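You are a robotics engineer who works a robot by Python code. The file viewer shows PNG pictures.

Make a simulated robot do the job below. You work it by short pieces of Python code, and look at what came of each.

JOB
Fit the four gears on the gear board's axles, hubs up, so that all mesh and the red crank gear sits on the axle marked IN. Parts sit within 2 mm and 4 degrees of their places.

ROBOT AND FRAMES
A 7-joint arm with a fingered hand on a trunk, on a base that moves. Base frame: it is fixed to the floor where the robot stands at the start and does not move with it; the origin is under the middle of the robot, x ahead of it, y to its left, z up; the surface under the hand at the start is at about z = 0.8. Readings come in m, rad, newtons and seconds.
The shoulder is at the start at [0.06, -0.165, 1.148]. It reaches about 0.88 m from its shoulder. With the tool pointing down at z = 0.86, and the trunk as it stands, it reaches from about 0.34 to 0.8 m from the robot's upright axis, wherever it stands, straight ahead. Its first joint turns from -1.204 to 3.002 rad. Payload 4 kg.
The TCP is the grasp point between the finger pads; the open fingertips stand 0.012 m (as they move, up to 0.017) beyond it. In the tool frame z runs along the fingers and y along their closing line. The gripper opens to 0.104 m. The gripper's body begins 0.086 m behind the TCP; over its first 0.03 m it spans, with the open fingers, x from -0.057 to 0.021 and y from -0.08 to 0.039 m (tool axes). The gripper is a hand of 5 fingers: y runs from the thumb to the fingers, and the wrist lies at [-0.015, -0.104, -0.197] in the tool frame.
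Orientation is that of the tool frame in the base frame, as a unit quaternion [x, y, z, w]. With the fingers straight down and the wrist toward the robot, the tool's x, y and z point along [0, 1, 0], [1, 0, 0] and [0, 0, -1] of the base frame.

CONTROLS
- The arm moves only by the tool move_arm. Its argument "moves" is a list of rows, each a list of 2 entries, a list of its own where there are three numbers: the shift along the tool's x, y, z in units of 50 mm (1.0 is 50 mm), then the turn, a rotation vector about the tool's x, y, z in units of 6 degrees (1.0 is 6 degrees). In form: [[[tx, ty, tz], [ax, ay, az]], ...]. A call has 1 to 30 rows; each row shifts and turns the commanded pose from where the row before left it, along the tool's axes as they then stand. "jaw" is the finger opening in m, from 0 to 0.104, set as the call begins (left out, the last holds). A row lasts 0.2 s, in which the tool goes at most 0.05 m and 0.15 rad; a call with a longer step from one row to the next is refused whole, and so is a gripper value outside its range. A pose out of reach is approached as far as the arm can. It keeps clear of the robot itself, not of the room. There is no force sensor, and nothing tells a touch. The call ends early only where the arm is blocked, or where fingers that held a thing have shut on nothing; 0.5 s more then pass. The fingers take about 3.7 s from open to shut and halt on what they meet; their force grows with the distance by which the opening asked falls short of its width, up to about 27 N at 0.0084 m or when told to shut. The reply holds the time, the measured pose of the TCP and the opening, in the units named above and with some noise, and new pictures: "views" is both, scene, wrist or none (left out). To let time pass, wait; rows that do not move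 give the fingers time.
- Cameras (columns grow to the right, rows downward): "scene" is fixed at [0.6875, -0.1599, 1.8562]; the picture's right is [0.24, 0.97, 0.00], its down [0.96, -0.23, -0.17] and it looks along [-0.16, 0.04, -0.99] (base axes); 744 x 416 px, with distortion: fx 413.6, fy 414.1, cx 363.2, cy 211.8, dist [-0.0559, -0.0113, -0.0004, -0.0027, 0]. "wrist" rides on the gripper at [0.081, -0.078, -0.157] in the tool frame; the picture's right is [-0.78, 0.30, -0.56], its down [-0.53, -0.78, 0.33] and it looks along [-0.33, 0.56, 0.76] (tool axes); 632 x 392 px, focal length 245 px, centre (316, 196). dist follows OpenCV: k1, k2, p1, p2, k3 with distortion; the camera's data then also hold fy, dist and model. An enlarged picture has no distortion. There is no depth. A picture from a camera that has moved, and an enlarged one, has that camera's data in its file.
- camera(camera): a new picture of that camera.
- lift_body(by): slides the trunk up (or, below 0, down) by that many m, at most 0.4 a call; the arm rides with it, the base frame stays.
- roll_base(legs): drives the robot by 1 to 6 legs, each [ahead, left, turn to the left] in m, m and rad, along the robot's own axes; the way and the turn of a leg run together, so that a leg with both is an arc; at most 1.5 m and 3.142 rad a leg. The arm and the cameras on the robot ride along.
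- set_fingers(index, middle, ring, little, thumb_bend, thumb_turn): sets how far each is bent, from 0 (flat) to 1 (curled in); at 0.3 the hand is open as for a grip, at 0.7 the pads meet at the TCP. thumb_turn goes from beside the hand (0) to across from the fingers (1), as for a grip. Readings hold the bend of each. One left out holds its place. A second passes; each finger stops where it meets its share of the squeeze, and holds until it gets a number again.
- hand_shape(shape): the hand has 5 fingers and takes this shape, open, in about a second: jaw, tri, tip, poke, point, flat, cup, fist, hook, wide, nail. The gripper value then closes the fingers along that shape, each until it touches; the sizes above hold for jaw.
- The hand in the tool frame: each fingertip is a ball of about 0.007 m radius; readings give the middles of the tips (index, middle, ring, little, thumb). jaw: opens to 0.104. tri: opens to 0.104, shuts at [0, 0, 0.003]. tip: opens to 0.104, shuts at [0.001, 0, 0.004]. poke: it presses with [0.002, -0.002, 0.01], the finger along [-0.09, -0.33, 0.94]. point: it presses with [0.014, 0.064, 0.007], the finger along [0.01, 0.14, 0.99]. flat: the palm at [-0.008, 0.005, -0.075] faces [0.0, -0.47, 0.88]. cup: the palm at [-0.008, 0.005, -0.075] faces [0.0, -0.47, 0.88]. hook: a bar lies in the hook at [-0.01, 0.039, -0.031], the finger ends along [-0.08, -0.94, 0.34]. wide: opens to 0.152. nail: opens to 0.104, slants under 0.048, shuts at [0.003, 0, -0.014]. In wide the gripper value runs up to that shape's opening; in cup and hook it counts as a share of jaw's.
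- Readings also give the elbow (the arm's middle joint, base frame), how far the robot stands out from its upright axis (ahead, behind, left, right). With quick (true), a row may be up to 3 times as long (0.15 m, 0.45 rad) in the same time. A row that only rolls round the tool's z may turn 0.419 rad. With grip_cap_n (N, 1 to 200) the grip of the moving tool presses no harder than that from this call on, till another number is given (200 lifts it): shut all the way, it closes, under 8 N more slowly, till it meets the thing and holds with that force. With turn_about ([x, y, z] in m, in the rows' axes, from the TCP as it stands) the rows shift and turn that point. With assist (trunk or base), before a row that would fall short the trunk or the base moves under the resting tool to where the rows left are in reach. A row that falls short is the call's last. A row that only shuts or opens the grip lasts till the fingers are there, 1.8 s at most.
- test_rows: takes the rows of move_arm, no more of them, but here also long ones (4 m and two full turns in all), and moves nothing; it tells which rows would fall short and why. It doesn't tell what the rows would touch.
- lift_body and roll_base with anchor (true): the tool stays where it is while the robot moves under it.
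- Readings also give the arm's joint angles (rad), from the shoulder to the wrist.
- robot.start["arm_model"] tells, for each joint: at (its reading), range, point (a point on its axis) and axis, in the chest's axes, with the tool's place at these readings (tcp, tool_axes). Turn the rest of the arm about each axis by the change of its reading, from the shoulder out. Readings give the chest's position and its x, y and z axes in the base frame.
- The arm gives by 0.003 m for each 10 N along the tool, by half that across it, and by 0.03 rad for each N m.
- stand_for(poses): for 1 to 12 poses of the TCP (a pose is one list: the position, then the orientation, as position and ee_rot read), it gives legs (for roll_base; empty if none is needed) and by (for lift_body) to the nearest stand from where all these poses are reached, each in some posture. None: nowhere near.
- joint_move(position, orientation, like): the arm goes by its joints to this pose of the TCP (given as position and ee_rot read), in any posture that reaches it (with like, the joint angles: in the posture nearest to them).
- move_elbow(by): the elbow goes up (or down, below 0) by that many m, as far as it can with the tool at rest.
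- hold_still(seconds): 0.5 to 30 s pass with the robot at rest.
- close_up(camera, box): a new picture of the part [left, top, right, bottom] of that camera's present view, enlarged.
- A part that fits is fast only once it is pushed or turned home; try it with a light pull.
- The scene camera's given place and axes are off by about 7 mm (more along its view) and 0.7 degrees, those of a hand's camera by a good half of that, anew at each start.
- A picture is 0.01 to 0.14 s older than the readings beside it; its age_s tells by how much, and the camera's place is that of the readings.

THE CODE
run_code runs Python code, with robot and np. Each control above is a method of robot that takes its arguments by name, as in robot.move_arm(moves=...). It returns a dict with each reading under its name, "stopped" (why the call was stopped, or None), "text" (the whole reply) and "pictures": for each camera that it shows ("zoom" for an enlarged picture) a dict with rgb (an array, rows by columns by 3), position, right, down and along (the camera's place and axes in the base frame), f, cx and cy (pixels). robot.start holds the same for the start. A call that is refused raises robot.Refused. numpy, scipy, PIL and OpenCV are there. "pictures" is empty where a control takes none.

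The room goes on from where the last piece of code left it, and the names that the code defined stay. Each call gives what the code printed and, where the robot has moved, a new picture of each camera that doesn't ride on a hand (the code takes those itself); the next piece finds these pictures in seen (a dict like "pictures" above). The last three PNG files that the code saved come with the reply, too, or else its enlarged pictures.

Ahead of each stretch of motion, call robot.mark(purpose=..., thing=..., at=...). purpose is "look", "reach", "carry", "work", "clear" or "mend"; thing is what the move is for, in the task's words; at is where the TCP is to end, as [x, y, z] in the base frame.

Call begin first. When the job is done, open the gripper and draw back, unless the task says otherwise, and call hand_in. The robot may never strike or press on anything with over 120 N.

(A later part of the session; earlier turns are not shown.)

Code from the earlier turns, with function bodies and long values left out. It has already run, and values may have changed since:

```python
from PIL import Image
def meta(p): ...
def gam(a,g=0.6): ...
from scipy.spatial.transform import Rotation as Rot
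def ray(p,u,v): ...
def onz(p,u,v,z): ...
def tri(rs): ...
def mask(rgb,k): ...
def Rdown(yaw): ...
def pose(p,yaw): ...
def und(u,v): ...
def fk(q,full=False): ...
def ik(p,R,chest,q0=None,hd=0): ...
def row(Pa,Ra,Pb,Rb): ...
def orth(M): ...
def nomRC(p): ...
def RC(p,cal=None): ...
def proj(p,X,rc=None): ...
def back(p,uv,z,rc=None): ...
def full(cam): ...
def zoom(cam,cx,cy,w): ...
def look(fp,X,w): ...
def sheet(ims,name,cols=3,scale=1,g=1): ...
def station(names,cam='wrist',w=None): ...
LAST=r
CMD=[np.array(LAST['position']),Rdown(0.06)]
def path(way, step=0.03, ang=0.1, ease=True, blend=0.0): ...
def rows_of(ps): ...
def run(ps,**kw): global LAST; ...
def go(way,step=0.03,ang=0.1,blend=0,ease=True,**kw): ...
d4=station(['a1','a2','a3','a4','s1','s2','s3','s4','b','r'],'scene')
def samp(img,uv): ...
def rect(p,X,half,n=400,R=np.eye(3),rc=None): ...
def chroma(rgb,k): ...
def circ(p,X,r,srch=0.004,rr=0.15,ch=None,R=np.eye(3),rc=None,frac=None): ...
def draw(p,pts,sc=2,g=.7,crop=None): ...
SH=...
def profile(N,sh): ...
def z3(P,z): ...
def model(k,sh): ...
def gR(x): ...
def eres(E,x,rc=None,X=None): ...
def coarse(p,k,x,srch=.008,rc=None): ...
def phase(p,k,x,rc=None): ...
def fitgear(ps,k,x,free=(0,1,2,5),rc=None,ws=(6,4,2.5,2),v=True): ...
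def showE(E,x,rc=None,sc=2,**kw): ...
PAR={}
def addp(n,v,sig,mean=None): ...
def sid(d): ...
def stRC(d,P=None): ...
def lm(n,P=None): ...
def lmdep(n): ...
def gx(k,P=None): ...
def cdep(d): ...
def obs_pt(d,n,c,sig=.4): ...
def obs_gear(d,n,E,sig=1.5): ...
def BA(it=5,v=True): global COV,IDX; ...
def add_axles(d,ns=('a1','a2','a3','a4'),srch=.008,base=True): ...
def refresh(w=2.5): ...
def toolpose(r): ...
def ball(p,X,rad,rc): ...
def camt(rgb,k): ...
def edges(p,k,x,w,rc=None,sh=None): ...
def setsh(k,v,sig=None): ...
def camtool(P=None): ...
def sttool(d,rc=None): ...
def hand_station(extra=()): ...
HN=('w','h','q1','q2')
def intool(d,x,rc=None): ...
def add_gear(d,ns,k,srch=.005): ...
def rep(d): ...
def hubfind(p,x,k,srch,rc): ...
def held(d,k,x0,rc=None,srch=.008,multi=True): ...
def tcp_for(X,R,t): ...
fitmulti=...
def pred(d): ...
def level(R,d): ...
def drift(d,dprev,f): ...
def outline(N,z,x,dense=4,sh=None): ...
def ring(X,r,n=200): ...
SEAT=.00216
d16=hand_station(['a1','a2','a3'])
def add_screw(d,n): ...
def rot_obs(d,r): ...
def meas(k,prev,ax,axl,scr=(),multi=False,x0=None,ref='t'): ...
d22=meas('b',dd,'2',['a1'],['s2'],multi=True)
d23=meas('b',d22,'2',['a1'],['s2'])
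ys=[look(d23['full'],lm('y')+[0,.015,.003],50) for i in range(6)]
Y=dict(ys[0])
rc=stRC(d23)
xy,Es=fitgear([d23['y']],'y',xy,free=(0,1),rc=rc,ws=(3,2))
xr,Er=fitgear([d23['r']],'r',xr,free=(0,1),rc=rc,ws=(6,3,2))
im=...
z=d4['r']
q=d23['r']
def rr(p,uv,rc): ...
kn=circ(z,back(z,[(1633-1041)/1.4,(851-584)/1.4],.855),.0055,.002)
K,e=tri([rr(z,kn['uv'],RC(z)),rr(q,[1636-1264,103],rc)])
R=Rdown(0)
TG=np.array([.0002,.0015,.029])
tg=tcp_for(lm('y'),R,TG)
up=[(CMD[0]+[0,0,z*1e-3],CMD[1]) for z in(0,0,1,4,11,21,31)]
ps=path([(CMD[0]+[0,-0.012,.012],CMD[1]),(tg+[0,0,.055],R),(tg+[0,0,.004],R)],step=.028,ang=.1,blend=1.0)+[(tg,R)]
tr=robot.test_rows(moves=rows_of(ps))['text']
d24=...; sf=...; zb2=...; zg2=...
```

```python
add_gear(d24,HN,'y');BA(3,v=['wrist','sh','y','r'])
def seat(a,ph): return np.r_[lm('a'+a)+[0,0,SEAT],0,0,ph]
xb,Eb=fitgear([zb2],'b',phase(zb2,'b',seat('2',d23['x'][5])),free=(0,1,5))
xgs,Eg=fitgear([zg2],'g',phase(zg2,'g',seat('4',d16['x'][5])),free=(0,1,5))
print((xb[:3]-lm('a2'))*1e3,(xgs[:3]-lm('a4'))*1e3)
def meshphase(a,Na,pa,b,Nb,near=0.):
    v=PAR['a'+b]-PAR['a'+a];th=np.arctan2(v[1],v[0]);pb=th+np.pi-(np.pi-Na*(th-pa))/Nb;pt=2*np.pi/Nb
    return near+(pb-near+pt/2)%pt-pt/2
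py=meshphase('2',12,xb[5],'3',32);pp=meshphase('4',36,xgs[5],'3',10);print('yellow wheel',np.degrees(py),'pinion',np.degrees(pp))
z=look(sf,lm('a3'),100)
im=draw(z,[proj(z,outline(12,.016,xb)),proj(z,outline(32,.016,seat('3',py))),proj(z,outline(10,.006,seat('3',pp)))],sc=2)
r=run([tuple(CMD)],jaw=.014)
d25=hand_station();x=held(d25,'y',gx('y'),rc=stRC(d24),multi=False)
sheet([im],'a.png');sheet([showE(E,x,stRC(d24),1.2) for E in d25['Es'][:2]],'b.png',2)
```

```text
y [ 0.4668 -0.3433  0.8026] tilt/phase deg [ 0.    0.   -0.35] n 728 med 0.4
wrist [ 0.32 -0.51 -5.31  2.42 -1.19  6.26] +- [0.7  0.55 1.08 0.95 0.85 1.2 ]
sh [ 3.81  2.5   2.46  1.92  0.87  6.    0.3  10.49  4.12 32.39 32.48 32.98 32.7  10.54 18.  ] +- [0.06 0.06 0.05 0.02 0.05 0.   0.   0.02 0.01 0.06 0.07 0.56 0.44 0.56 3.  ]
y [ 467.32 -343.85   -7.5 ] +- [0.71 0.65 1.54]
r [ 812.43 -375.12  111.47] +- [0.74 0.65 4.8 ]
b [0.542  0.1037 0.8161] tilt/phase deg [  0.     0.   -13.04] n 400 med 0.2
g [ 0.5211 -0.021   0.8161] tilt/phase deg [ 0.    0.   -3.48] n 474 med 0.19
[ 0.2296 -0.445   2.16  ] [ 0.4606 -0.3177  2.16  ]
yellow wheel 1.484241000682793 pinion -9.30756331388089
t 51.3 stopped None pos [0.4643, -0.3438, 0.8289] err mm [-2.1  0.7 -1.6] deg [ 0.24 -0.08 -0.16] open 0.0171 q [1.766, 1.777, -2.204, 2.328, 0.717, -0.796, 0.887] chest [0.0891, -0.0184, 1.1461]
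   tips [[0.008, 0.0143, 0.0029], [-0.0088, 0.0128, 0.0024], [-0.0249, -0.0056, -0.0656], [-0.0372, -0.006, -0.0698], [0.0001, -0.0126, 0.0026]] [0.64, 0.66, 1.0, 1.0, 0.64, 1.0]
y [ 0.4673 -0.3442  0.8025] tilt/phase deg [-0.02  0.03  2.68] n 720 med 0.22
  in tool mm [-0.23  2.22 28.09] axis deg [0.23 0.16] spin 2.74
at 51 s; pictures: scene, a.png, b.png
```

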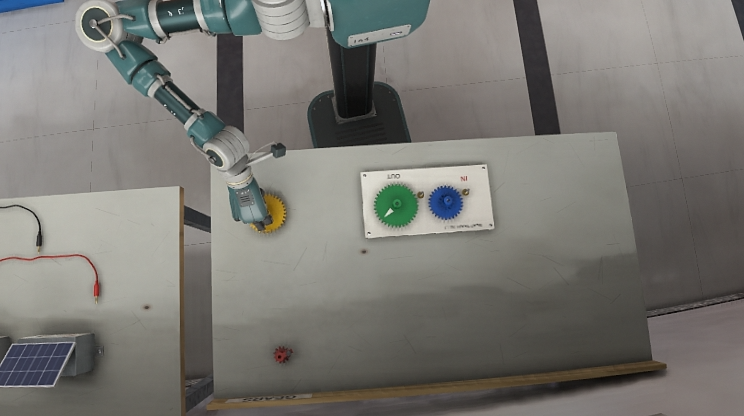

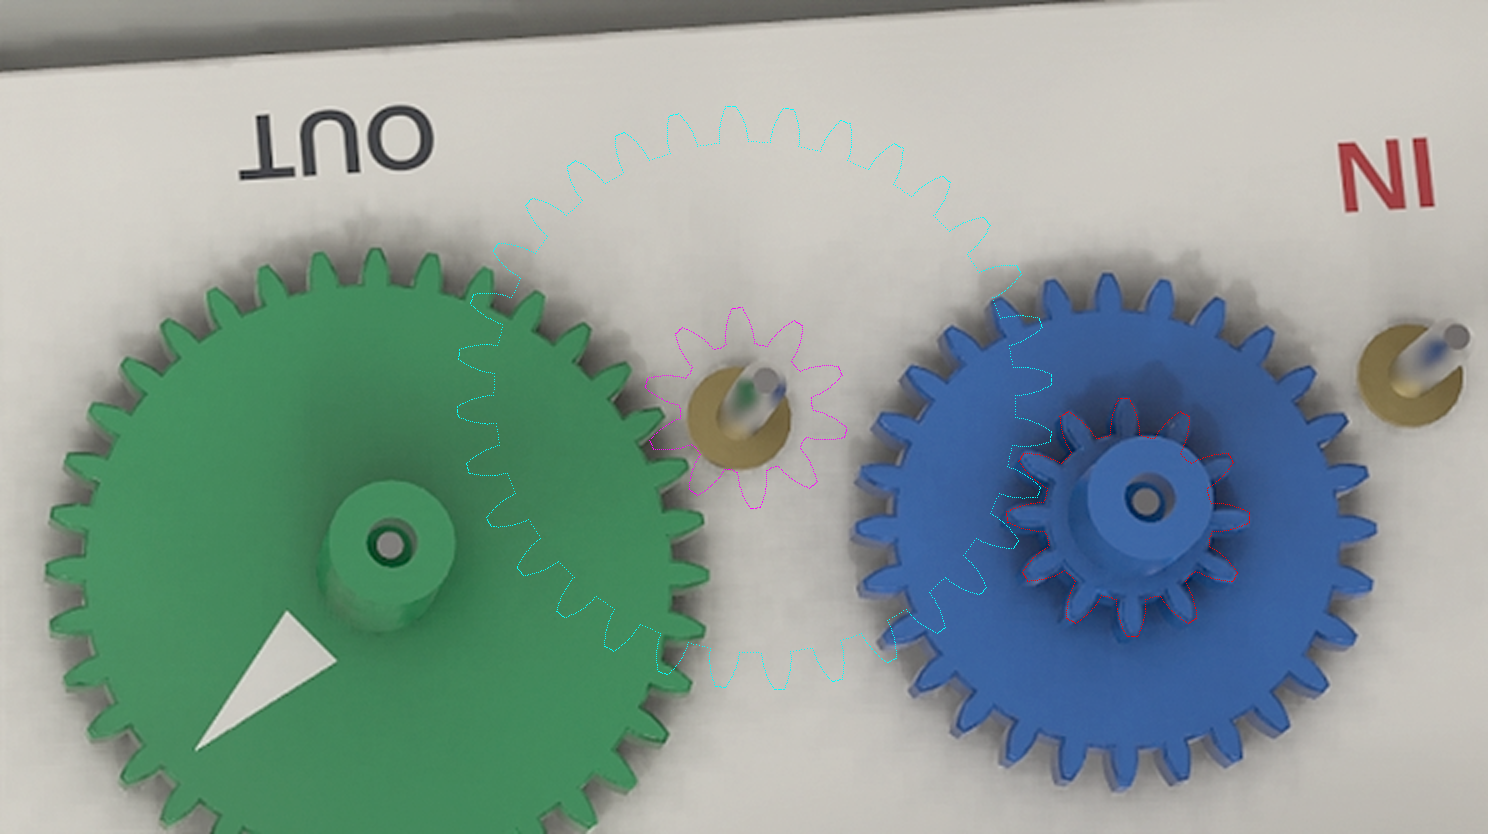

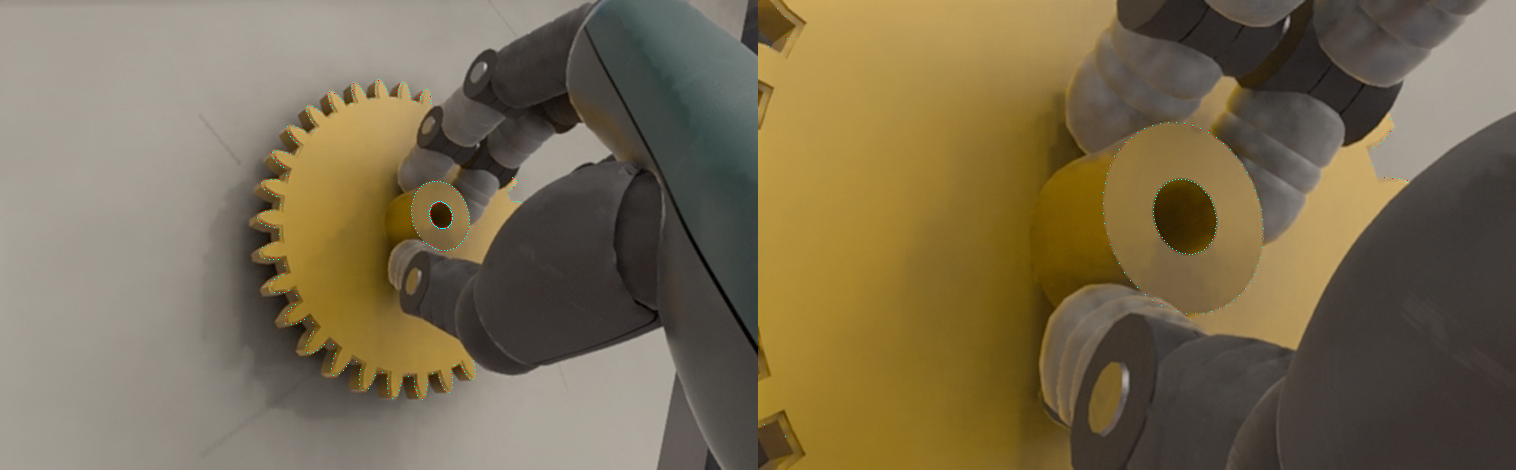

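```python
dz=SH['Hy']-.03245;setsh('Hy',.03245,.0001);setsh('zy',SH['zy']-dz);BA(2,v=False)
held(d25,'y',d25['x'],rc=stRC(d24),multi=False)
CMD[0]=CMD[0]+.4*(sttool(d24)[0]-CMD[0])
R=Rdown(-2);t=np.array([0,.0013,.029]);hov=tcp_for(lm('t3')+[0,0,.005],R,t)
ps=path([(np.r_[CMD[0][:2],hov[2]+.016],CMD[1]),(hov+[0,0,.016],R),(hov+[0,0,.003],R)],step=.028,blend=.9)+[(hov,R)]
print(np.array([p+Q@t for p,Q in ps]));tr=robot.test_rows(moves=rows_of(ps+[(hov-[0,0,.035],R),(hov-[0,0,.035],Rdown(30))]))['text'];print(tr[:300])
def see_blue(d):
    global xb
    d['bl']=look(d['full'],lm('a2')+[0,0,.012],170);d['bp']=look(d['full'],lm('a2')+[-.005,-.008,.02],105)
    x=xb.copy();x[:3]=lm('a2')+[0,0,SEAT]
    x,Es=fitgear([d['bl'],d['bp']],'b',x,free=(0,1,2,5),rc=stRC(d),ws=(8,5,3,2));print('   blue - seat mm',((x[:3]-lm('a2'))*1e3-[0,0,SEAT*1e3]).round(2))
    xb=x;d['xb']=x;d['Eb']=Es
    py=meshphase('2',12,xb[5],'3',32,d['x'][5]);print('   yellow phase',np.degrees(d['x'][5]).round(2),'wanted',np.degrees(py).round(2));return py
if tr.startswith('every'):
    robot.mark(purpose='carry',thing='yellow gear',at=tcp_for(lm('a3')+[0,0,SEAT],R,t).tolist())
    run(ps)
    d26=meas('y',d25,'3',['a1'],['s2'],multi=True);py=see_blue(d26)
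    sheet([d26['full'],showE(d26['Es'][0],d26['x'],stRC(d26),1),showE(d26['Eb'][0],xb,stRC(d26),1)],'a.png',3)
```

```text
y [ 0.4673 -0.3442  0.8026] tilt/phase deg [-0.02  0.02  2.68] n 720 med 0.23
  in tool mm [-0.22  2.23 27.6 ] axis deg [0.24 0.14] spin 2.74
[[ 0.4672 -0.3443  0.8105]
 [ 0.4672 -0.3443  0.8291]
 [ 0.4675 -0.3413  0.8537]
 [ 0.4692 -0.3247  0.8647]
 [ 0.472  -0.2976  0.8652]
 [ 0.4748 -0.2701  0.8652]
 [ 0.4777 -0.2426  0.8652]
 [ 0.4805 -0.215   0.8652]
 [ 0.4833 -0.1875  0.8652]
 [ 0.4862 -0.1599  0.8652]
 [ 0.489  -0.1324  0.8652]
 [ 0.4918 -0.1049  0.8652]
 [ 0.4947 -0.0773  0.8652]
 [ 0.4975 -0.0498  0.8652]
 [ 0.5003 -0.0222  0.8652]
 [ 0.5032  0.0053  0.8652]
 [ 0.5059  0.0315  0.8639]
 [ 0.5074  0.0466  0.8605]
 [ 0.5075  0.0474  0.8522]
 [ 0.5075  0.0474  0.8492]]
would fall short: row 8, 9, 10, 11, 12 (row 8: joint 4 at its end (1 is at the shoulder); short by 0.03 m and 0.0 rad; another posture of the arm reaches the last pose; with assist the robot looks for a place from which the rows are in reach)
fingertips at the last pose, as now bent (base frame): [[
at 51 s; pictures: scene
```

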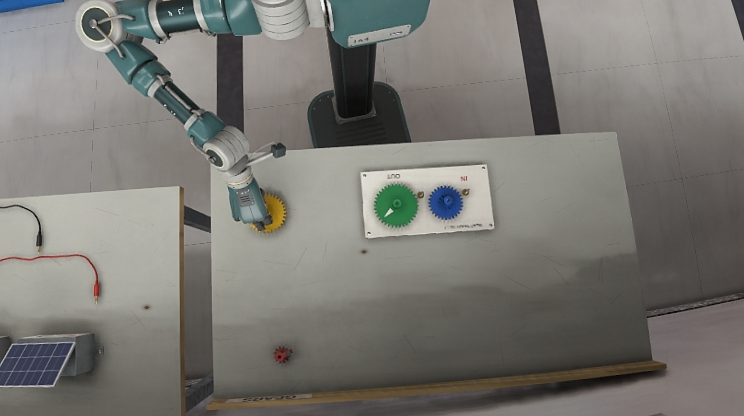

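```python
zc=hov[2]+.016
for xo in(.525,.54,.56):
    ps=path([(np.r_[CMD[0][:2]+[.004,.004],zc],CMD[1]),([xo-.005,-.25,zc],R),([xo+.005,-.12,zc],R),(hov+[0,0,.016],R),(hov+[0,0,.003],R)],step=.028,blend=.9)+[(hov,R)]
    tr=robot.test_rows(moves=rows_of(ps+[(hov-[0,0,.035],R),(hov-[0,0,.035],Rdown(30))]))['text'];print(xo,tr[:200])
    if tr.startswith('every'): break
if tr.startswith('every'):
    robot.mark(purpose='carry',thing='yellow gear',at=tcp_for(lm('a3')+[0,0,SEAT],R,t).tolist())
    run(ps)
    d26=meas('y',d25,'3',['a1'],['s2'],multi=True);py=see_blue(d26)
    sheet([d26['full'],showE(d26['Es'][0],d26['x'],stRC(d26),1),showE(d26['Eb'][0],xb,stRC(d26),1)],'a.png',3)
```

```text
0.525 every row is in reach
fingertips at the last pose, as now bent (base frame): [[0.514, 0.062, 0.839], [0.522, 0.045, 0.839], [0.513, 0.023, 0.907], [0.519, 0.012, 0.912], [0.494, 0.041, 0.84]]
t 56.1 stopped None pos [0.5074, 0.0469, 0.8768] err mm [ 1.2 -0.6 -1.4] deg [0.41 0.07 0.06] open 0.0171 q [1.6, 0.311, -1.848, 2.192, 0.834, -1.587, 1.997] chest [0.0925, -0.0168, 1.1474]
   tips [[0.008, 0.0143, 0.0029], [-0.0088, 0.0145, 0.0039], [-0.025, -0.0038, -0.0657], [-0.0376, -0.0052, -0.0703], [0.0001, -0.0126, 0.0026]] [0.64, 0.66, 1.0, 1.0, 0.64, 1.0]
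a1 [-0.43 -0.26  0.  ] 0.47 [ 0.08 -0.14  0.  ] 0.72
s2 [ 0.18 -0.61  0.  ] 0.9
y [0.5093 0.0473 0.8484] tilt/phase deg [0.22 0.24 0.98] n 702 med 0.22
  in tool mm [-0.24  2.51 28.15] axis deg [0.16 0.22] spin 2.86
tool [0.5068 0.0475 0.8765] -cmd mm [ 0.63 -0.01 -1.63] deg [0.37 0.02 0.12]
gear - tip mm [ 1.8  -0.1   4.23]  above seat 32.4
b [0.5418 0.104  0.8153] tilt/phase deg [  0.     0.   -13.22] n 482 med 0.21
   blue - seat mm [-0.04 -0.18 -0.74]
   yellow phase 0.98 wanted 1.54
at 56 s; pictures: scene, a.png
```

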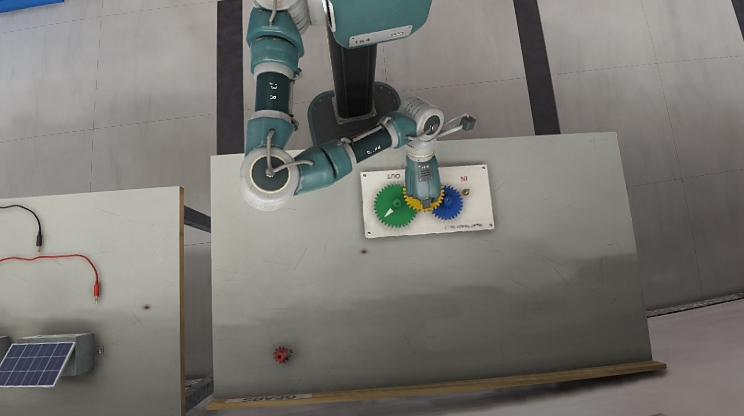

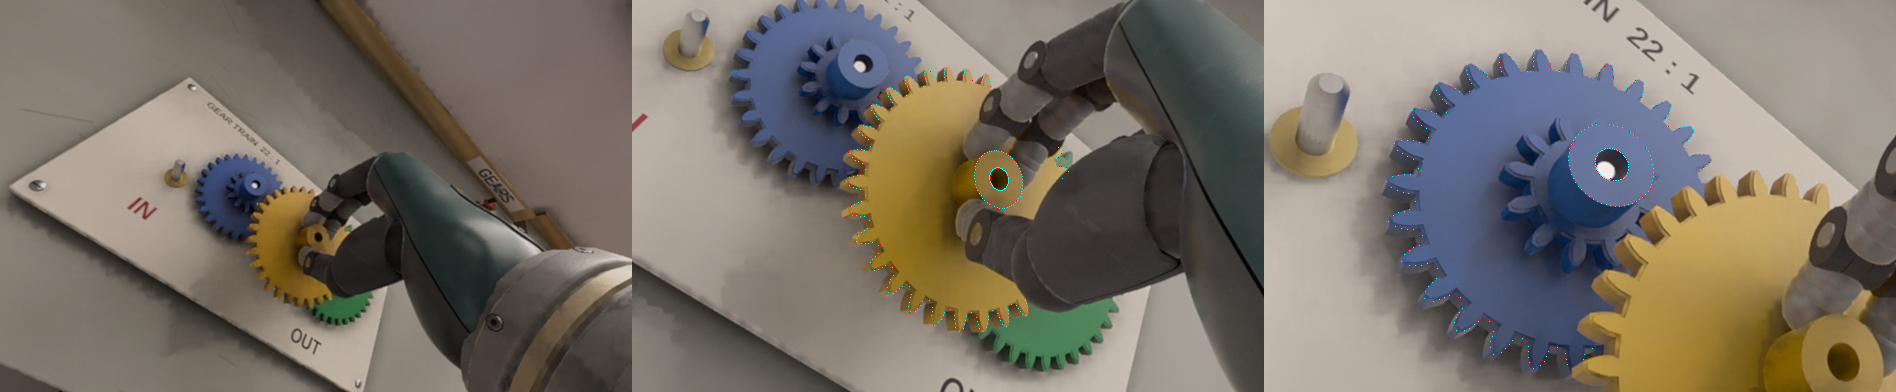

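```python
def Rz(a): return Rot.from_euler('z',a).as_matrix()
CMD[0]=CMD[0]+(sttool(d26)[0]-CMD[0])*.8
R=Rz(py-d26['x'][5])@Rot.from_rotvec([-d26['x'][3],-d26['x'][4],0]).as_matrix()@CMD[1];top=tcp_for(lm('t3'),R,d26['t'])
run([(top+[0,0,z*1e-3],R) for z in(3.5,2.5,1,-1,-3.5,-7,-11,-15,-17.5)])
d27=meas('y',d26,'3',['a1'],['s2'],multi=True);py=see_blue(d27)
sheet([showE(d27['Es'][0],d27['x'],stRC(d27),1.4),showE(d27['Eb'][1],xb,stRC(d27),1.4)],'a.png',2)
```

```text
t 58.4 stopped None pos [0.5042, 0.0464, 0.8558] err mm [-0.7 -1.4  1. ] deg [ 0.05  0.09 -0.18] open 0.0171 q [1.571, 0.297, -1.892, 2.176, 0.782, -1.576, 2.014] chest [0.0924, -0.0153, 1.1447]
   tips [[0.008, 0.0143, 0.0029], [-0.0103, 0.014, 0.0029], [-0.025, -0.0038, -0.0657], [-0.0376, -0.0052, -0.0703], [0.0001, -0.0126, 0.0026]] [0.64, 0.66, 1.0, 1.0, 0.64, 1.0]
a1 [ 0.11 -0.87  0.  ] 0.39 [ 0.59 -0.77  0.  ] 0.92
s2 [ 1.72 -0.23  0.  ] 0.79
y [0.5071 0.0473 0.8279] tilt/phase deg [0.46 0.83 1.32] n 725 med 0.22
  in tool mm [ 0.16  2.14 28.15] axis deg [-0.55  1.  ] spin 2.88
tool [0.5049 0.0473 0.856 ] -cmd mm [-0.02 -0.55  1.22] deg [ 0.09  0.09 -0.12]
gear - tip mm [ -0.52  -0.02 -16.18]  above seat 11.98
b [0.5412 0.1038 0.8166] tilt/phase deg [  0.   0. -13.] n 496 med 0.2
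   blue - seat mm [-0.62 -0.3   0.74]
   yellow phase 1.32 wanted 1.49
at 58 s; pictures: scene, a.png
```

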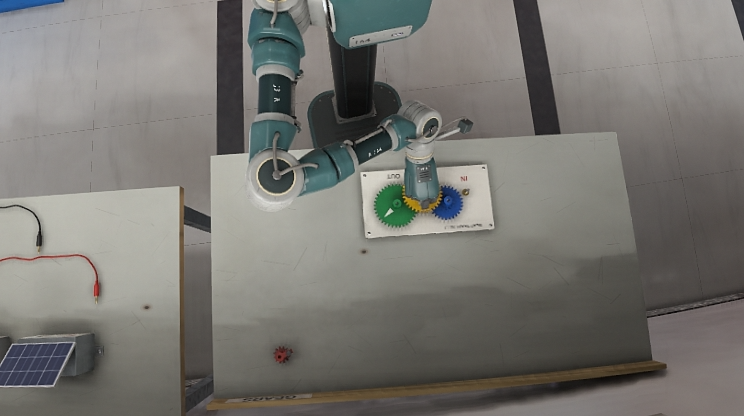

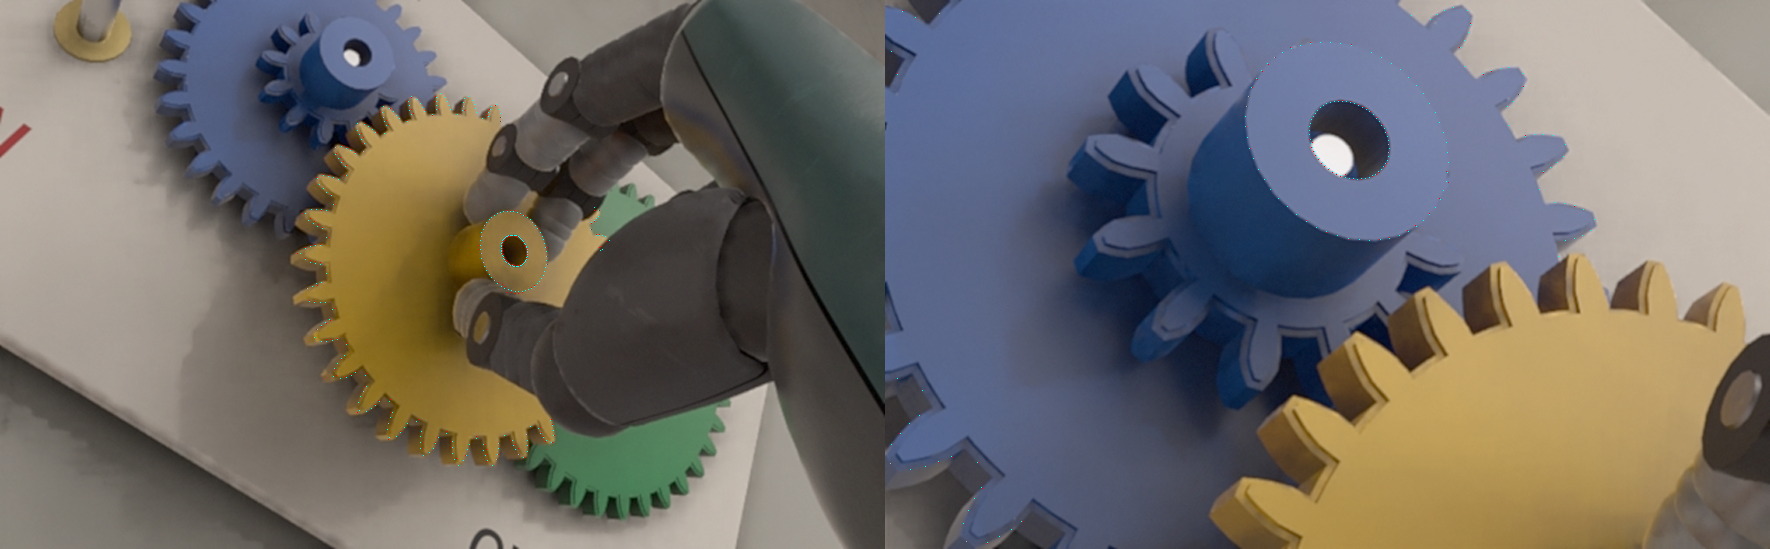

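```python
def see_green():
    global xgs
    sf=full('scene');z=look(sf,lm('a4'),110)
    x,E=fitgear([z],'g',phase(z,'g',xgs),free=(0,1,5),ws=(5,3,2),v=False);print('   green phase',np.degrees(x[5]).round(2));xgs=x;return showE(E[0],x,RC(z),1)
def ymeas(prev):
    d=hand_station();rot_obs(d,LAST);held(d,'y',pred(prev),multi=True);d['py']=see_blue(d)
    e=d['x'][:3]-xb[:3]-(lm('a3')-lm('a2'));print('   YELLOW vs blue seat mm',(e*1e3).round(2));d['e']=e
    g=see_green();sheet([showE(d['Es'][0],d['x'],stRC(d),1),showE(d['Eb'][1],xb,stRC(d),1),g[:392,56:688]],'a.png',3)
    return d
see_green()
robot.mark(purpose='work',thing='yellow gear',at=(CMD[0]+[0,0,-.0112]).tolist())
R=Rz(py-d27['x'][5])@CMD[1]
run([(CMD[0]+[0,0,-z*1e-3],R) for z in(1.8,3.2,4.2,5,5.7)])
d28=ymeas(d27)
```

```text
green phase -3.46
t 59.7 stopped None pos [0.5047, 0.0473, 0.8496] err mm [-0.2 -0.5  0.5] deg [0.13 0.17 0.14] open 0.0168 q [1.56, 0.293, -1.901, 2.175, 0.766, -1.569, 2.012] chest [0.0926, -0.0157, 1.1448]
   tips [[0.0093, 0.0149, 0.0042], [-0.0091, 0.0141, 0.003], [-0.025, -0.0038, -0.0657], [-0.0376, -0.0052, -0.0703], [0.0001, -0.0126, 0.0026]] [0.64, 0.65, 1.0, 1.0, 0.64, 1.0]
y [0.5059 0.0482 0.8229] tilt/phase deg [-1.79  0.34  2.33] n 722 med 0.37
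  in tool mm [-0.64  2.46 28.17] axis deg [1.72 0.49] spin 3.43
b [0.5403 0.1048 0.8165] tilt/phase deg [  0.     0.   -13.04] n 498 med 0.21
   blue - seat mm [-1.52  0.67  0.64]
   yellow phase 2.33 wanted 1.5
   YELLOW vs blue seat mm [-0.27  0.13  6.38]
   green phase -3.96
at 60 s; pictures: scene, a.png
```

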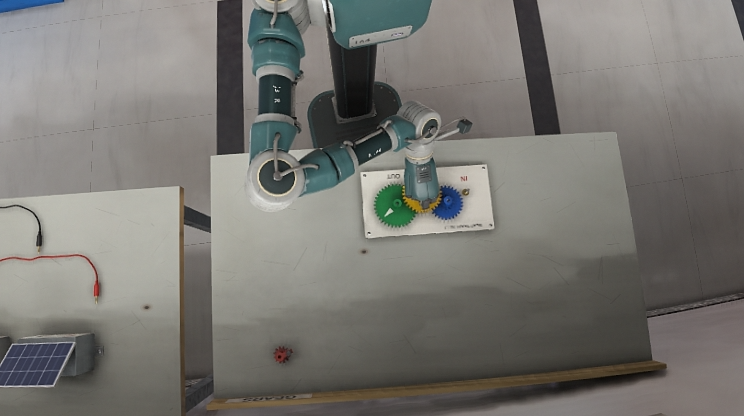

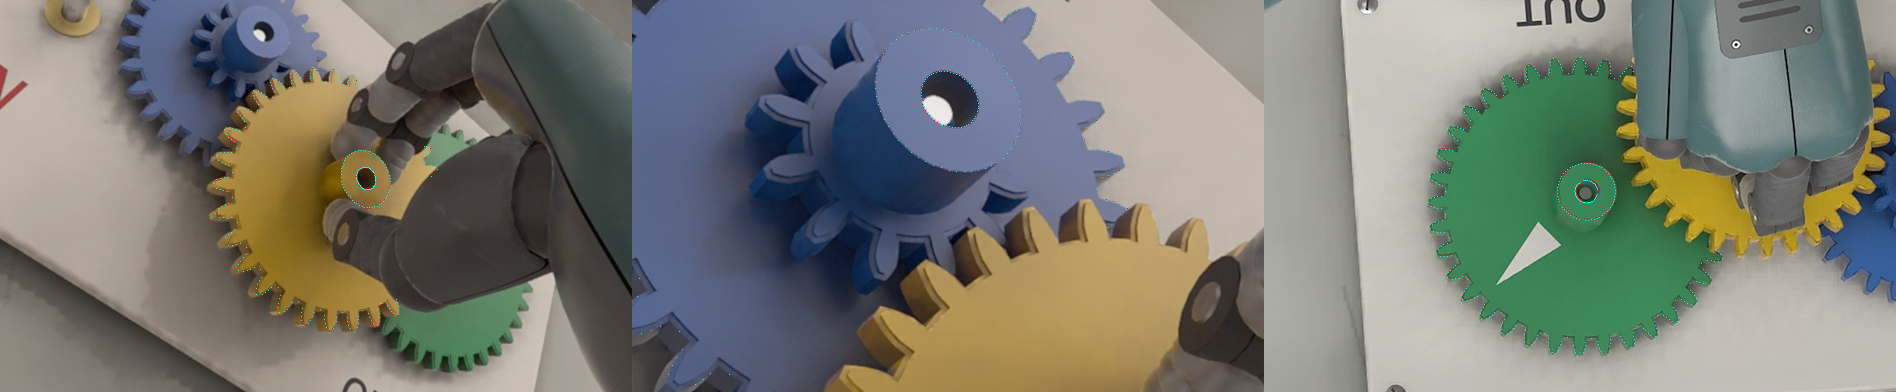

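```python
def green_full(d):
    global xgs
    sf=full('scene');z=look(sf,lm('a4'),110)
    R,C=stRC(d);rc=(R,C-(d['xb'][:3]-lm('a2')-[0,0,SEAT]))
    d['g1']=zoom('wrist',345,315,105);d['g2']=zoom('wrist',350,225,105)
    Rs,Cs=RC(z);rs=(Rs,Cs-[.00035,-.00038,0])
    x=xgs.copy();x[:3]=lm('a4')+[0,0,SEAT];x[3:5]=0
    x,Es,sc=fitmulti([(z,rs),(d['g1'],rc),(d['g2'],rc)],'g',x,(8,5,3,2),free=range(6))
    print('   GREEN',((x[:3]-lm('a4')-[0,0,SEAT])*1e3).round(2),np.degrees(x[3:]).round(2),sc)
    return [showE(Es[0],x,rs,1)[:392,56:688],showE(Es[1],x,rc,1),showE(Es[2],x,rc,1)]
sheet(green_full(d28),'a.png',3)
```

```text
GREEN [ 0.01 -0.07 -0.06] [-1.63 -0.38 -3.88] 468
at 60 s; pictures: a.png
```

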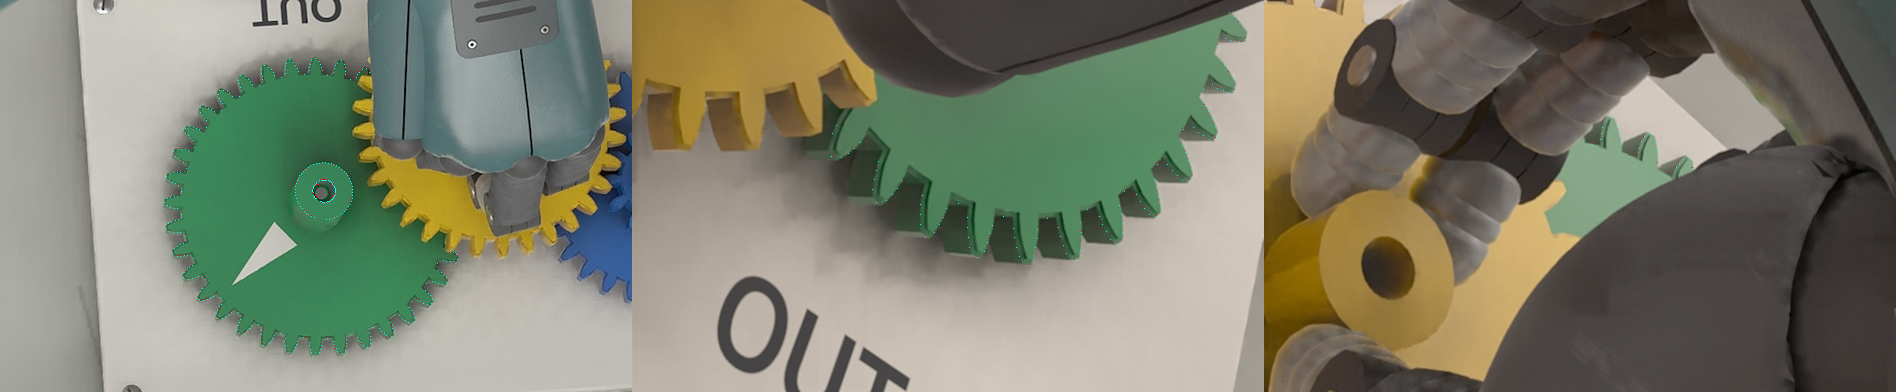

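```python
def twist(d,deg,n,dz=0.,dxy=(0,0)):
    c=CMD[0]+CMD[1]@(d['t']+d['R'][:,2]*.024)
    return [(c+Rz(np.radians(deg)*f)@(CMD[0]-c)+np.r_[dxy,dz]*f,Rz(np.radians(deg)*f)@CMD[1]) for f in np.arange(1,n+1)/n]
run(twist(d28,12,4))
d29=ymeas(d28);_=green_full(d29)
```

```text
t 61.0 stopped None pos [0.5035, 0.046, 0.8492] err mm [-1.5 -1.3  0.1] deg [-0.15  0.09  0.14] open 0.0181 q [1.595, 0.354, -1.944, 2.204, 0.714, -1.405, 1.847] chest [0.093, -0.0161, 1.1473]
   tips [[0.0081, 0.0143, 0.003], [-0.0091, 0.0141, 0.003], [-0.025, -0.0038, -0.0657], [-0.0376, -0.0052, -0.0703], [0.0001, -0.0126, 0.0026]] [0.64, 0.65, 1.0, 1.0, 0.64, 1.0]
y [0.508  0.0476 0.8205] tilt/phase deg [-2.07 -0.22 14.45] n 704 med 0.65
  in tool mm [-1.29  2.82 28.73] axis deg [1.89 0.37] spin 3.6
b [0.5416 0.1056 0.8157] tilt/phase deg [  0.     0.   -18.59] n 495 med 0.21
   blue - seat mm [-0.27  1.48 -0.16]
   yellow phase 14.45 wanted 14.83
   YELLOW vs blue seat mm [ 0.64 -1.19  4.79]
   green phase -2.75
   GREEN [ 0.16 -0.08  0.31] [-0.09 -0.18 -2.76] 463
at 61 s; pictures: scene, a.png
```

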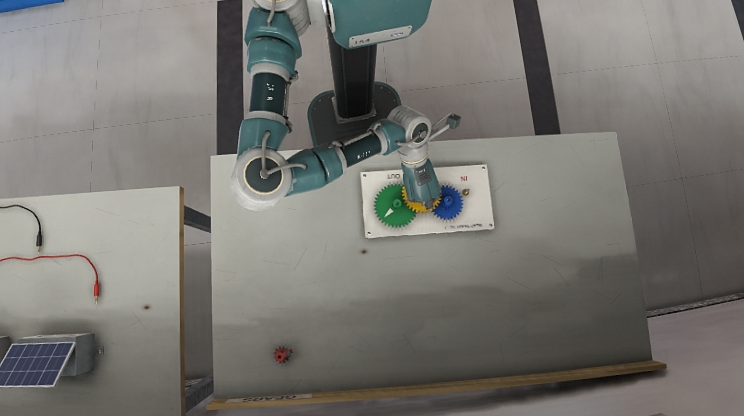

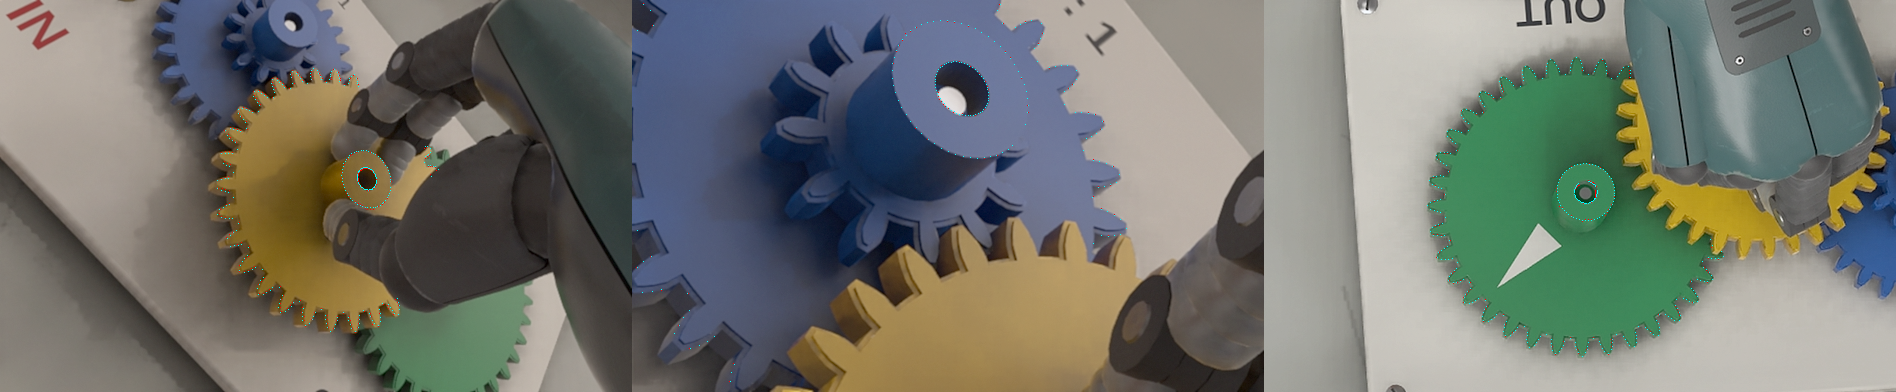

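```python
xb[5]-=2*2*np.pi/28
Q=Rot.from_rotvec([np.radians(1.3),0,0]).as_matrix();c=CMD[0]+CMD[1]@(d29['t']+d29['R'][:,2]*.014)
P1=c+Q@(CMD[0]-c)
go([(P1+[0,0,-.0058],Q@CMD[1])],step=.002,ease=False)
d30=ymeas(d29);_=green_full(d30)
```

```text
t 62.4 stopped None pos [0.5035, 0.0467, 0.8455] err mm [-1.5 -0.3  2.2] deg [ 0.18  0.09 -0.17] open 0.0166 q [1.578, 0.372, -1.95, 2.211, 0.681, -1.388, 1.862] chest [0.0932, -0.0161, 1.1473]
   tips [[0.0092, 0.0148, 0.0034], [-0.0087, 0.0157, 0.0027], [-0.025, -0.0038, -0.0657], [-0.0376, -0.0052, -0.0703], [0.0018, -0.0131, 0.0018]] [0.64, 0.65, 1.0, 1.0, 0.64, 1.0]
y [0.5078 0.0484 0.8165] tilt/phase deg [-0.43  0.01 14.49] n 719 med 0.38
  in tool mm [-0.88  2.56 28.32] axis deg [1.7  0.54] spin 3.92
b [0.5422 0.1052 0.8159] tilt/phase deg [  0.     0.   -45.35] n 506 med 0.2
   blue - seat mm [ 0.29  1.14 -0.02]
   yellow phase 14.49 wanted 13.62
   YELLOW vs blue seat mm [-0.15 -0.05  0.66]
   green phase -2.75
   GREEN [ 0.1  -0.07  0.22] [ 0.   -0.19 -2.79] 471
at 62 s; pictures: scene, a.png
```

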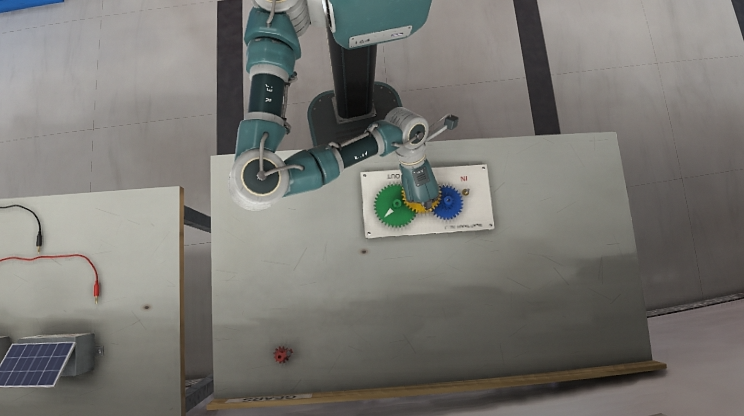

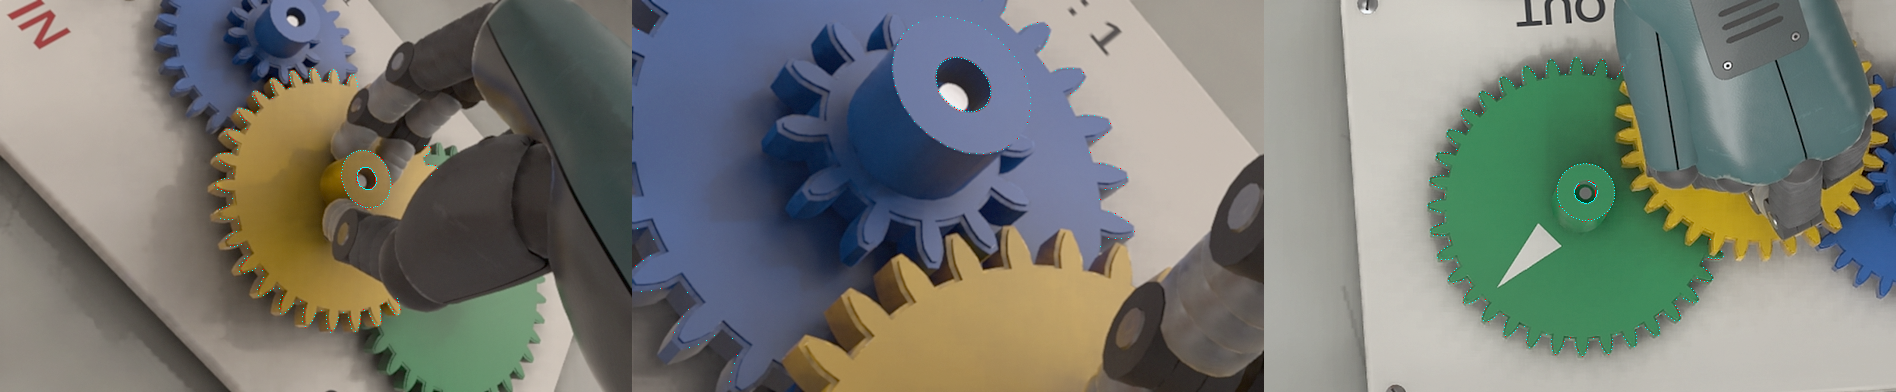

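```python
sf=full('scene');z=zoom('scene',283,370,160);sheet([gam(z['rgb'])],'b.png',1,1.3)
for zz in(.8,.86): print('rim',back(sf,und(290,394),zz))
R=Rdown(-2);TG=np.array([-.0002,.002,.0255]);tg=tcp_for(lm('r'),R,TG)
up=[(CMD[0]+[0,0,z*1e-3],CMD[1]) for z in(0,0,1,4,11,22,33)]
robot.mark(purpose='clear',thing='yellow gear',at=up[-1][0].tolist())
run(up,jaw=.038)
ps=path([(CMD[0]+[0.007,-0.01,.016],CMD[1]),(tg+[0,0,.07],R),(tg+[0,0,.032],R)],step=.03,ang=.1,blend=1.0)
tr=robot.test_rows(moves=rows_of(ps+[(tg,R)]))['text'];print(np.array([p for p,_ in ps]),tr[:200])
if tr.startswith('every'):
    robot.mark(purpose='reach',thing='red crank gear',at=tg.tolist())
    run(ps)
    d31=hand_station();rot_obs(d31,LAST);d31['w']=look(d31['full'],lm('r')+[0,0,.02],140);x=held(d31,'r',gx('r'),multi=False);rep(d31)
    sf=full('scene');zb2=look(sf,lm('a2'),110);zg2=look(sf,lm('a4'),110)
    sheet([d31['full'],showE(d31['Es'][0],x,stRC(d31),1),gam(zb2['rgb']),gam(zg2['rgb'])],'a.png',2,1.2)
```

```text
rim [ 0.9076 -0.3754  0.8   ]
rim [ 0.8947 -0.3627  0.86  ]
t 65.3 stopped None pos [0.5049, 0.0469, 0.8775] err mm [-0.1 -0.1  1.2] deg [ 0.16  0.25 -0.01] open 0.0386 q [1.641, 0.387, -1.897, 2.239, 0.771, -1.398, 1.834] chest [0.0925, -0.0169, 1.1479]
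   tips [[0.0092, 0.0263, 0.0042], [-0.0088, 0.0257, 0.0035], [-0.0249, -0.0076, -0.0552], [-0.0361, -0.0084, -0.0621], [-0.0002, -0.0253, 0.0032]] [0.55, 0.56, 0.95, 0.96, 0.55, 1.0]
[[ 0.5084  0.0421  0.8841]
 [ 0.5186  0.0279  0.8895]
 [ 0.5352  0.005   0.8927]
 [ 0.5527 -0.0192  0.893 ]
 [ 0.5702 -0.0433  0.8932]
 [ 0.5877 -0.0675  0.8935]
 [ 0.6052 -0.0916  0.8938]
 [ 0.6227 -0.1158  0.8941]
 [ 0.6402 -0.1399  0.8944]
 [ 0.6578 -0.164   0.8947]
 [ 0.6753 -0.1882  0.8949]
 [ 0.6928 -0.2123  0.8952]
 [ 0.7103 -0.2365  0.8955]
 [ 0.7278 -0.2606  0.8958]
 [ 0.7453 -0.2848  0.8961]
 [ 0.7628 -0.3089  0.8963]
 [ 0.7803 -0.333   0.8966]
 [ 0.7974 -0.3566  0.8961]
 [ 0.808  -0.3713  0.8846]
 [ 0.8106 -0.3747  0.869 ]
 [ 0.8106 -0.3747  0.8591]] every row is in reach
fingertips at the last pose, as now bent (base frame): [[0.835, -0.367, 0.823], [0.835, -0.385, 0.823], [0.801, -0.4, 0.882], [0.8, -0.411, 0.889], [0.783, -0.374, 0.824]]
t 70.2 stopped None pos [0.8082, -0.3748, 0.8587] err mm [-2.4 -0.1 -0.4] deg [ 0.16 -0.    0.06] open 0.0386 q [1.578, 0.829, -1.899, 1.031, 1.534, -0.672, 0.335] chest [0.0928, -0.0184, 1.1472]
   tips [[0.0092, 0.0263, 0.0042], [-0.0088, 0.0257, 0.0035], [-0.0249, -0.0076, -0.0552], [-0.0361, -0.0084, -0.0621], [-0.0002, -0.0253, 0.0032]] [0.55, 0.56, 0.95, 0.96, 0.55, 1.0]
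r [ 0.8124 -0.3738  0.7996] tilt/phase deg [-0.21  0.22  5.94] n 501 med 0.21
  in tool mm [-1.48  4.15 58.59] axis deg [0.37 0.2 ] spin 7.94
tool [ 0.8083 -0.3724  0.8582] -cmd mm [-2.24  2.36 -0.94] deg [0.15 0.01 0.  ]
at 70 s; pictures: scene, b.png, a.png
```

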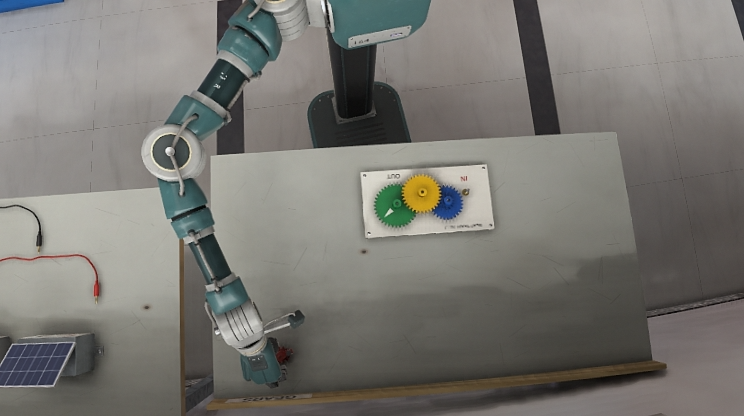

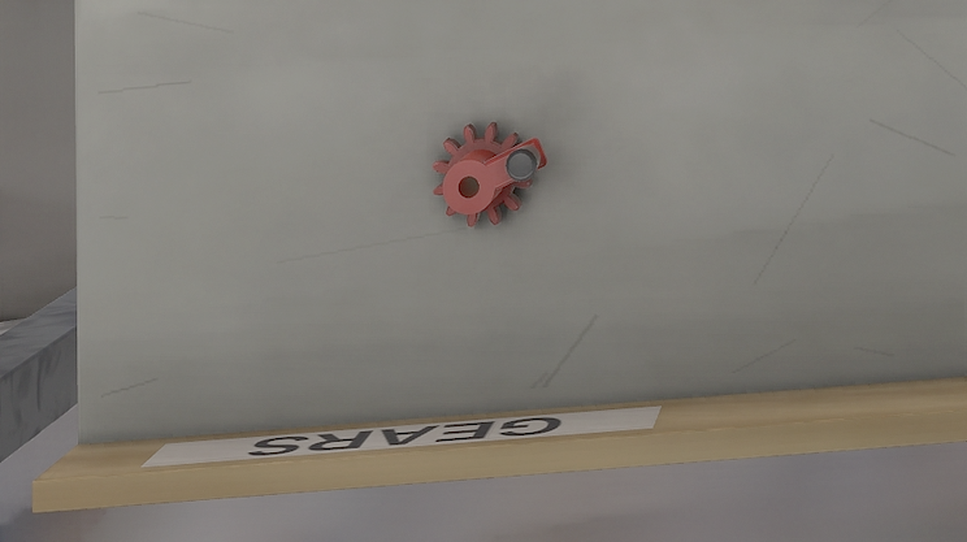

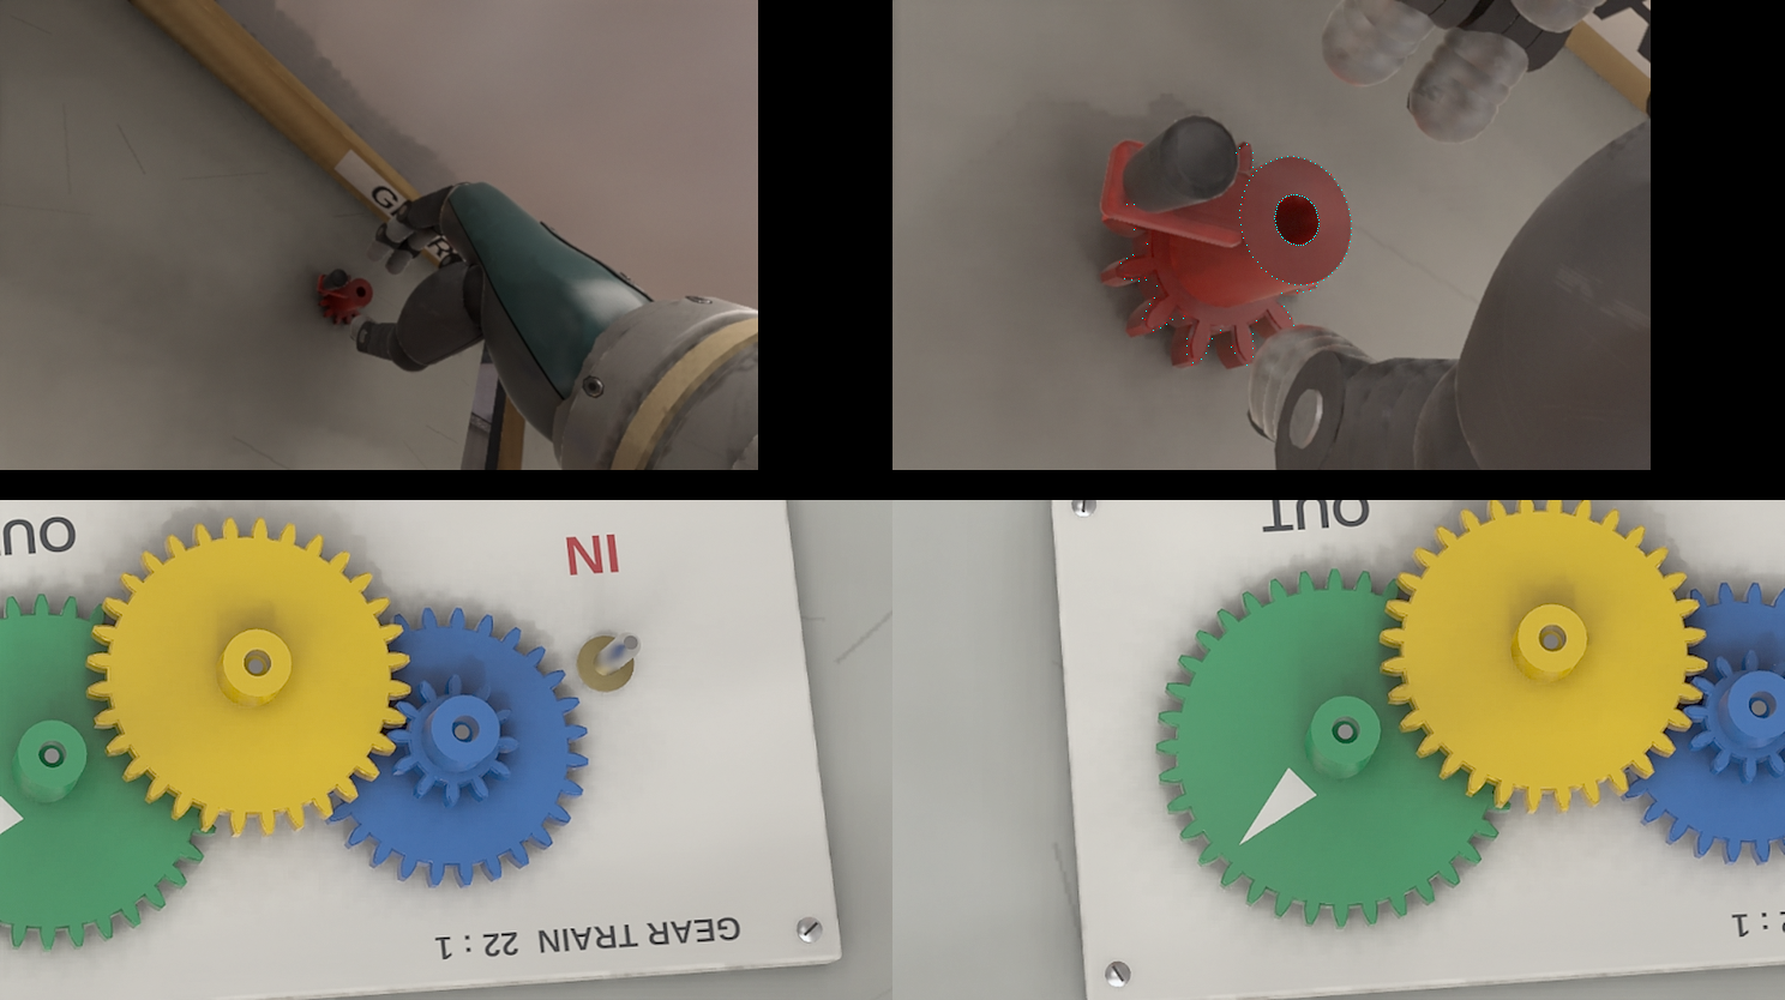

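```python
add_gear(d31,('w','h'),'r');BA(3,v=['wrist','sh','r',sid(d31)]);rep(d31)
x=held(d31,'r',gx('r'),multi=False);print(intool(d31,gx('r'))[0]*1e3)
CMD[0]=CMD[0]+(sttool(d31)[0]-CMD[0])*.8
tg=tcp_for(lm('r'),R,TG)
go([(tg+[0,0,.018],R),(tg,R)],step=.01,blend=.6)
def hand_station(extra=()):
    d=station(list(extra));d['w']=zoom('wrist',303,243,150);d['h']=zoom('wrist',305,243,105);return d
d32=hand_station();x=held(d32,'r',gx('r'),multi=False);rep(d32)
sheet([showE(E,x,stRC(d32),1.4) for E in d32['Es'][:2]],'a.png',2)
```

```text
r [ 0.8125 -0.3737  0.7996] tilt/phase deg [0.   0.   6.05] n 335 med 0.2
wrist [ 0.3  -0.4  -4.95  3.12 -1.34  5.69] +- [0.69 0.54 1.05 0.85 0.8  1.03]
sh [ 3.84  2.46  2.46  1.91  0.87  6.    0.3  10.48  4.12 32.38 32.46 32.47 32.5  10.04 18.  ] +- [0.05 0.06 0.05 0.02 0.05 0.   0.   0.02 0.01 0.06 0.07 0.1  0.14 0.12 3.  ]
r [ 812.65 -374.65  109.59] +- [0.64 0.56 3.01]
st31 [ 0.1  -0.98  1.04 -0.78 -1.12  0.34] +- [0.46 0.44 0.46 1.25 1.22 1.35]
tool [ 0.8086 -0.3734  0.8594] -cmd mm [-1.93  1.28  0.25] deg [ 0.1  -0.06  0.02]
r [ 0.8127 -0.3748  0.8013] tilt/phase deg [-0.13  0.22  5.99] n 500 med 0.21
  in tool mm [-1.37  4.03 58.12] axis deg [0.24 0.26] spin 7.97
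[-1.1851  4.0155 57.8292]
t 72.5 stopped None pos [0.8092, -0.3742, 0.829] err mm [-1.5  0.2  2. ] deg [ 0.16 -0.    0.06] open 0.0386 q [1.534, 0.803, -1.927, 0.991, 1.555, -0.609, 0.33] chest [0.0932, -0.0186, 1.1454]
   tips [[0.0092, 0.0263, 0.0042], [-0.0088, 0.0257, 0.0035], [-0.0249, -0.0076, -0.0552], [-0.0361, -0.0084, -0.0621], [-0.0002, -0.0253, 0.0032]] [0.55, 0.56, 0.95, 0.96, 0.55, 1.0]
r [ 0.8137 -0.3771  0.8001] tilt/phase deg [-0.36 -0.25  5.37] n 299 med 0.37
  in tool mm [-2.6   3.73 28.55] axis deg [ 0.41 -0.2 ] spin 7.44
tool [ 0.8101 -0.3744  0.8287] -cmd mm [-0.57 -0.01  1.65] deg [ 0.06 -0.06 -0.07]
at 72 s; pictures: scene, a.png
```

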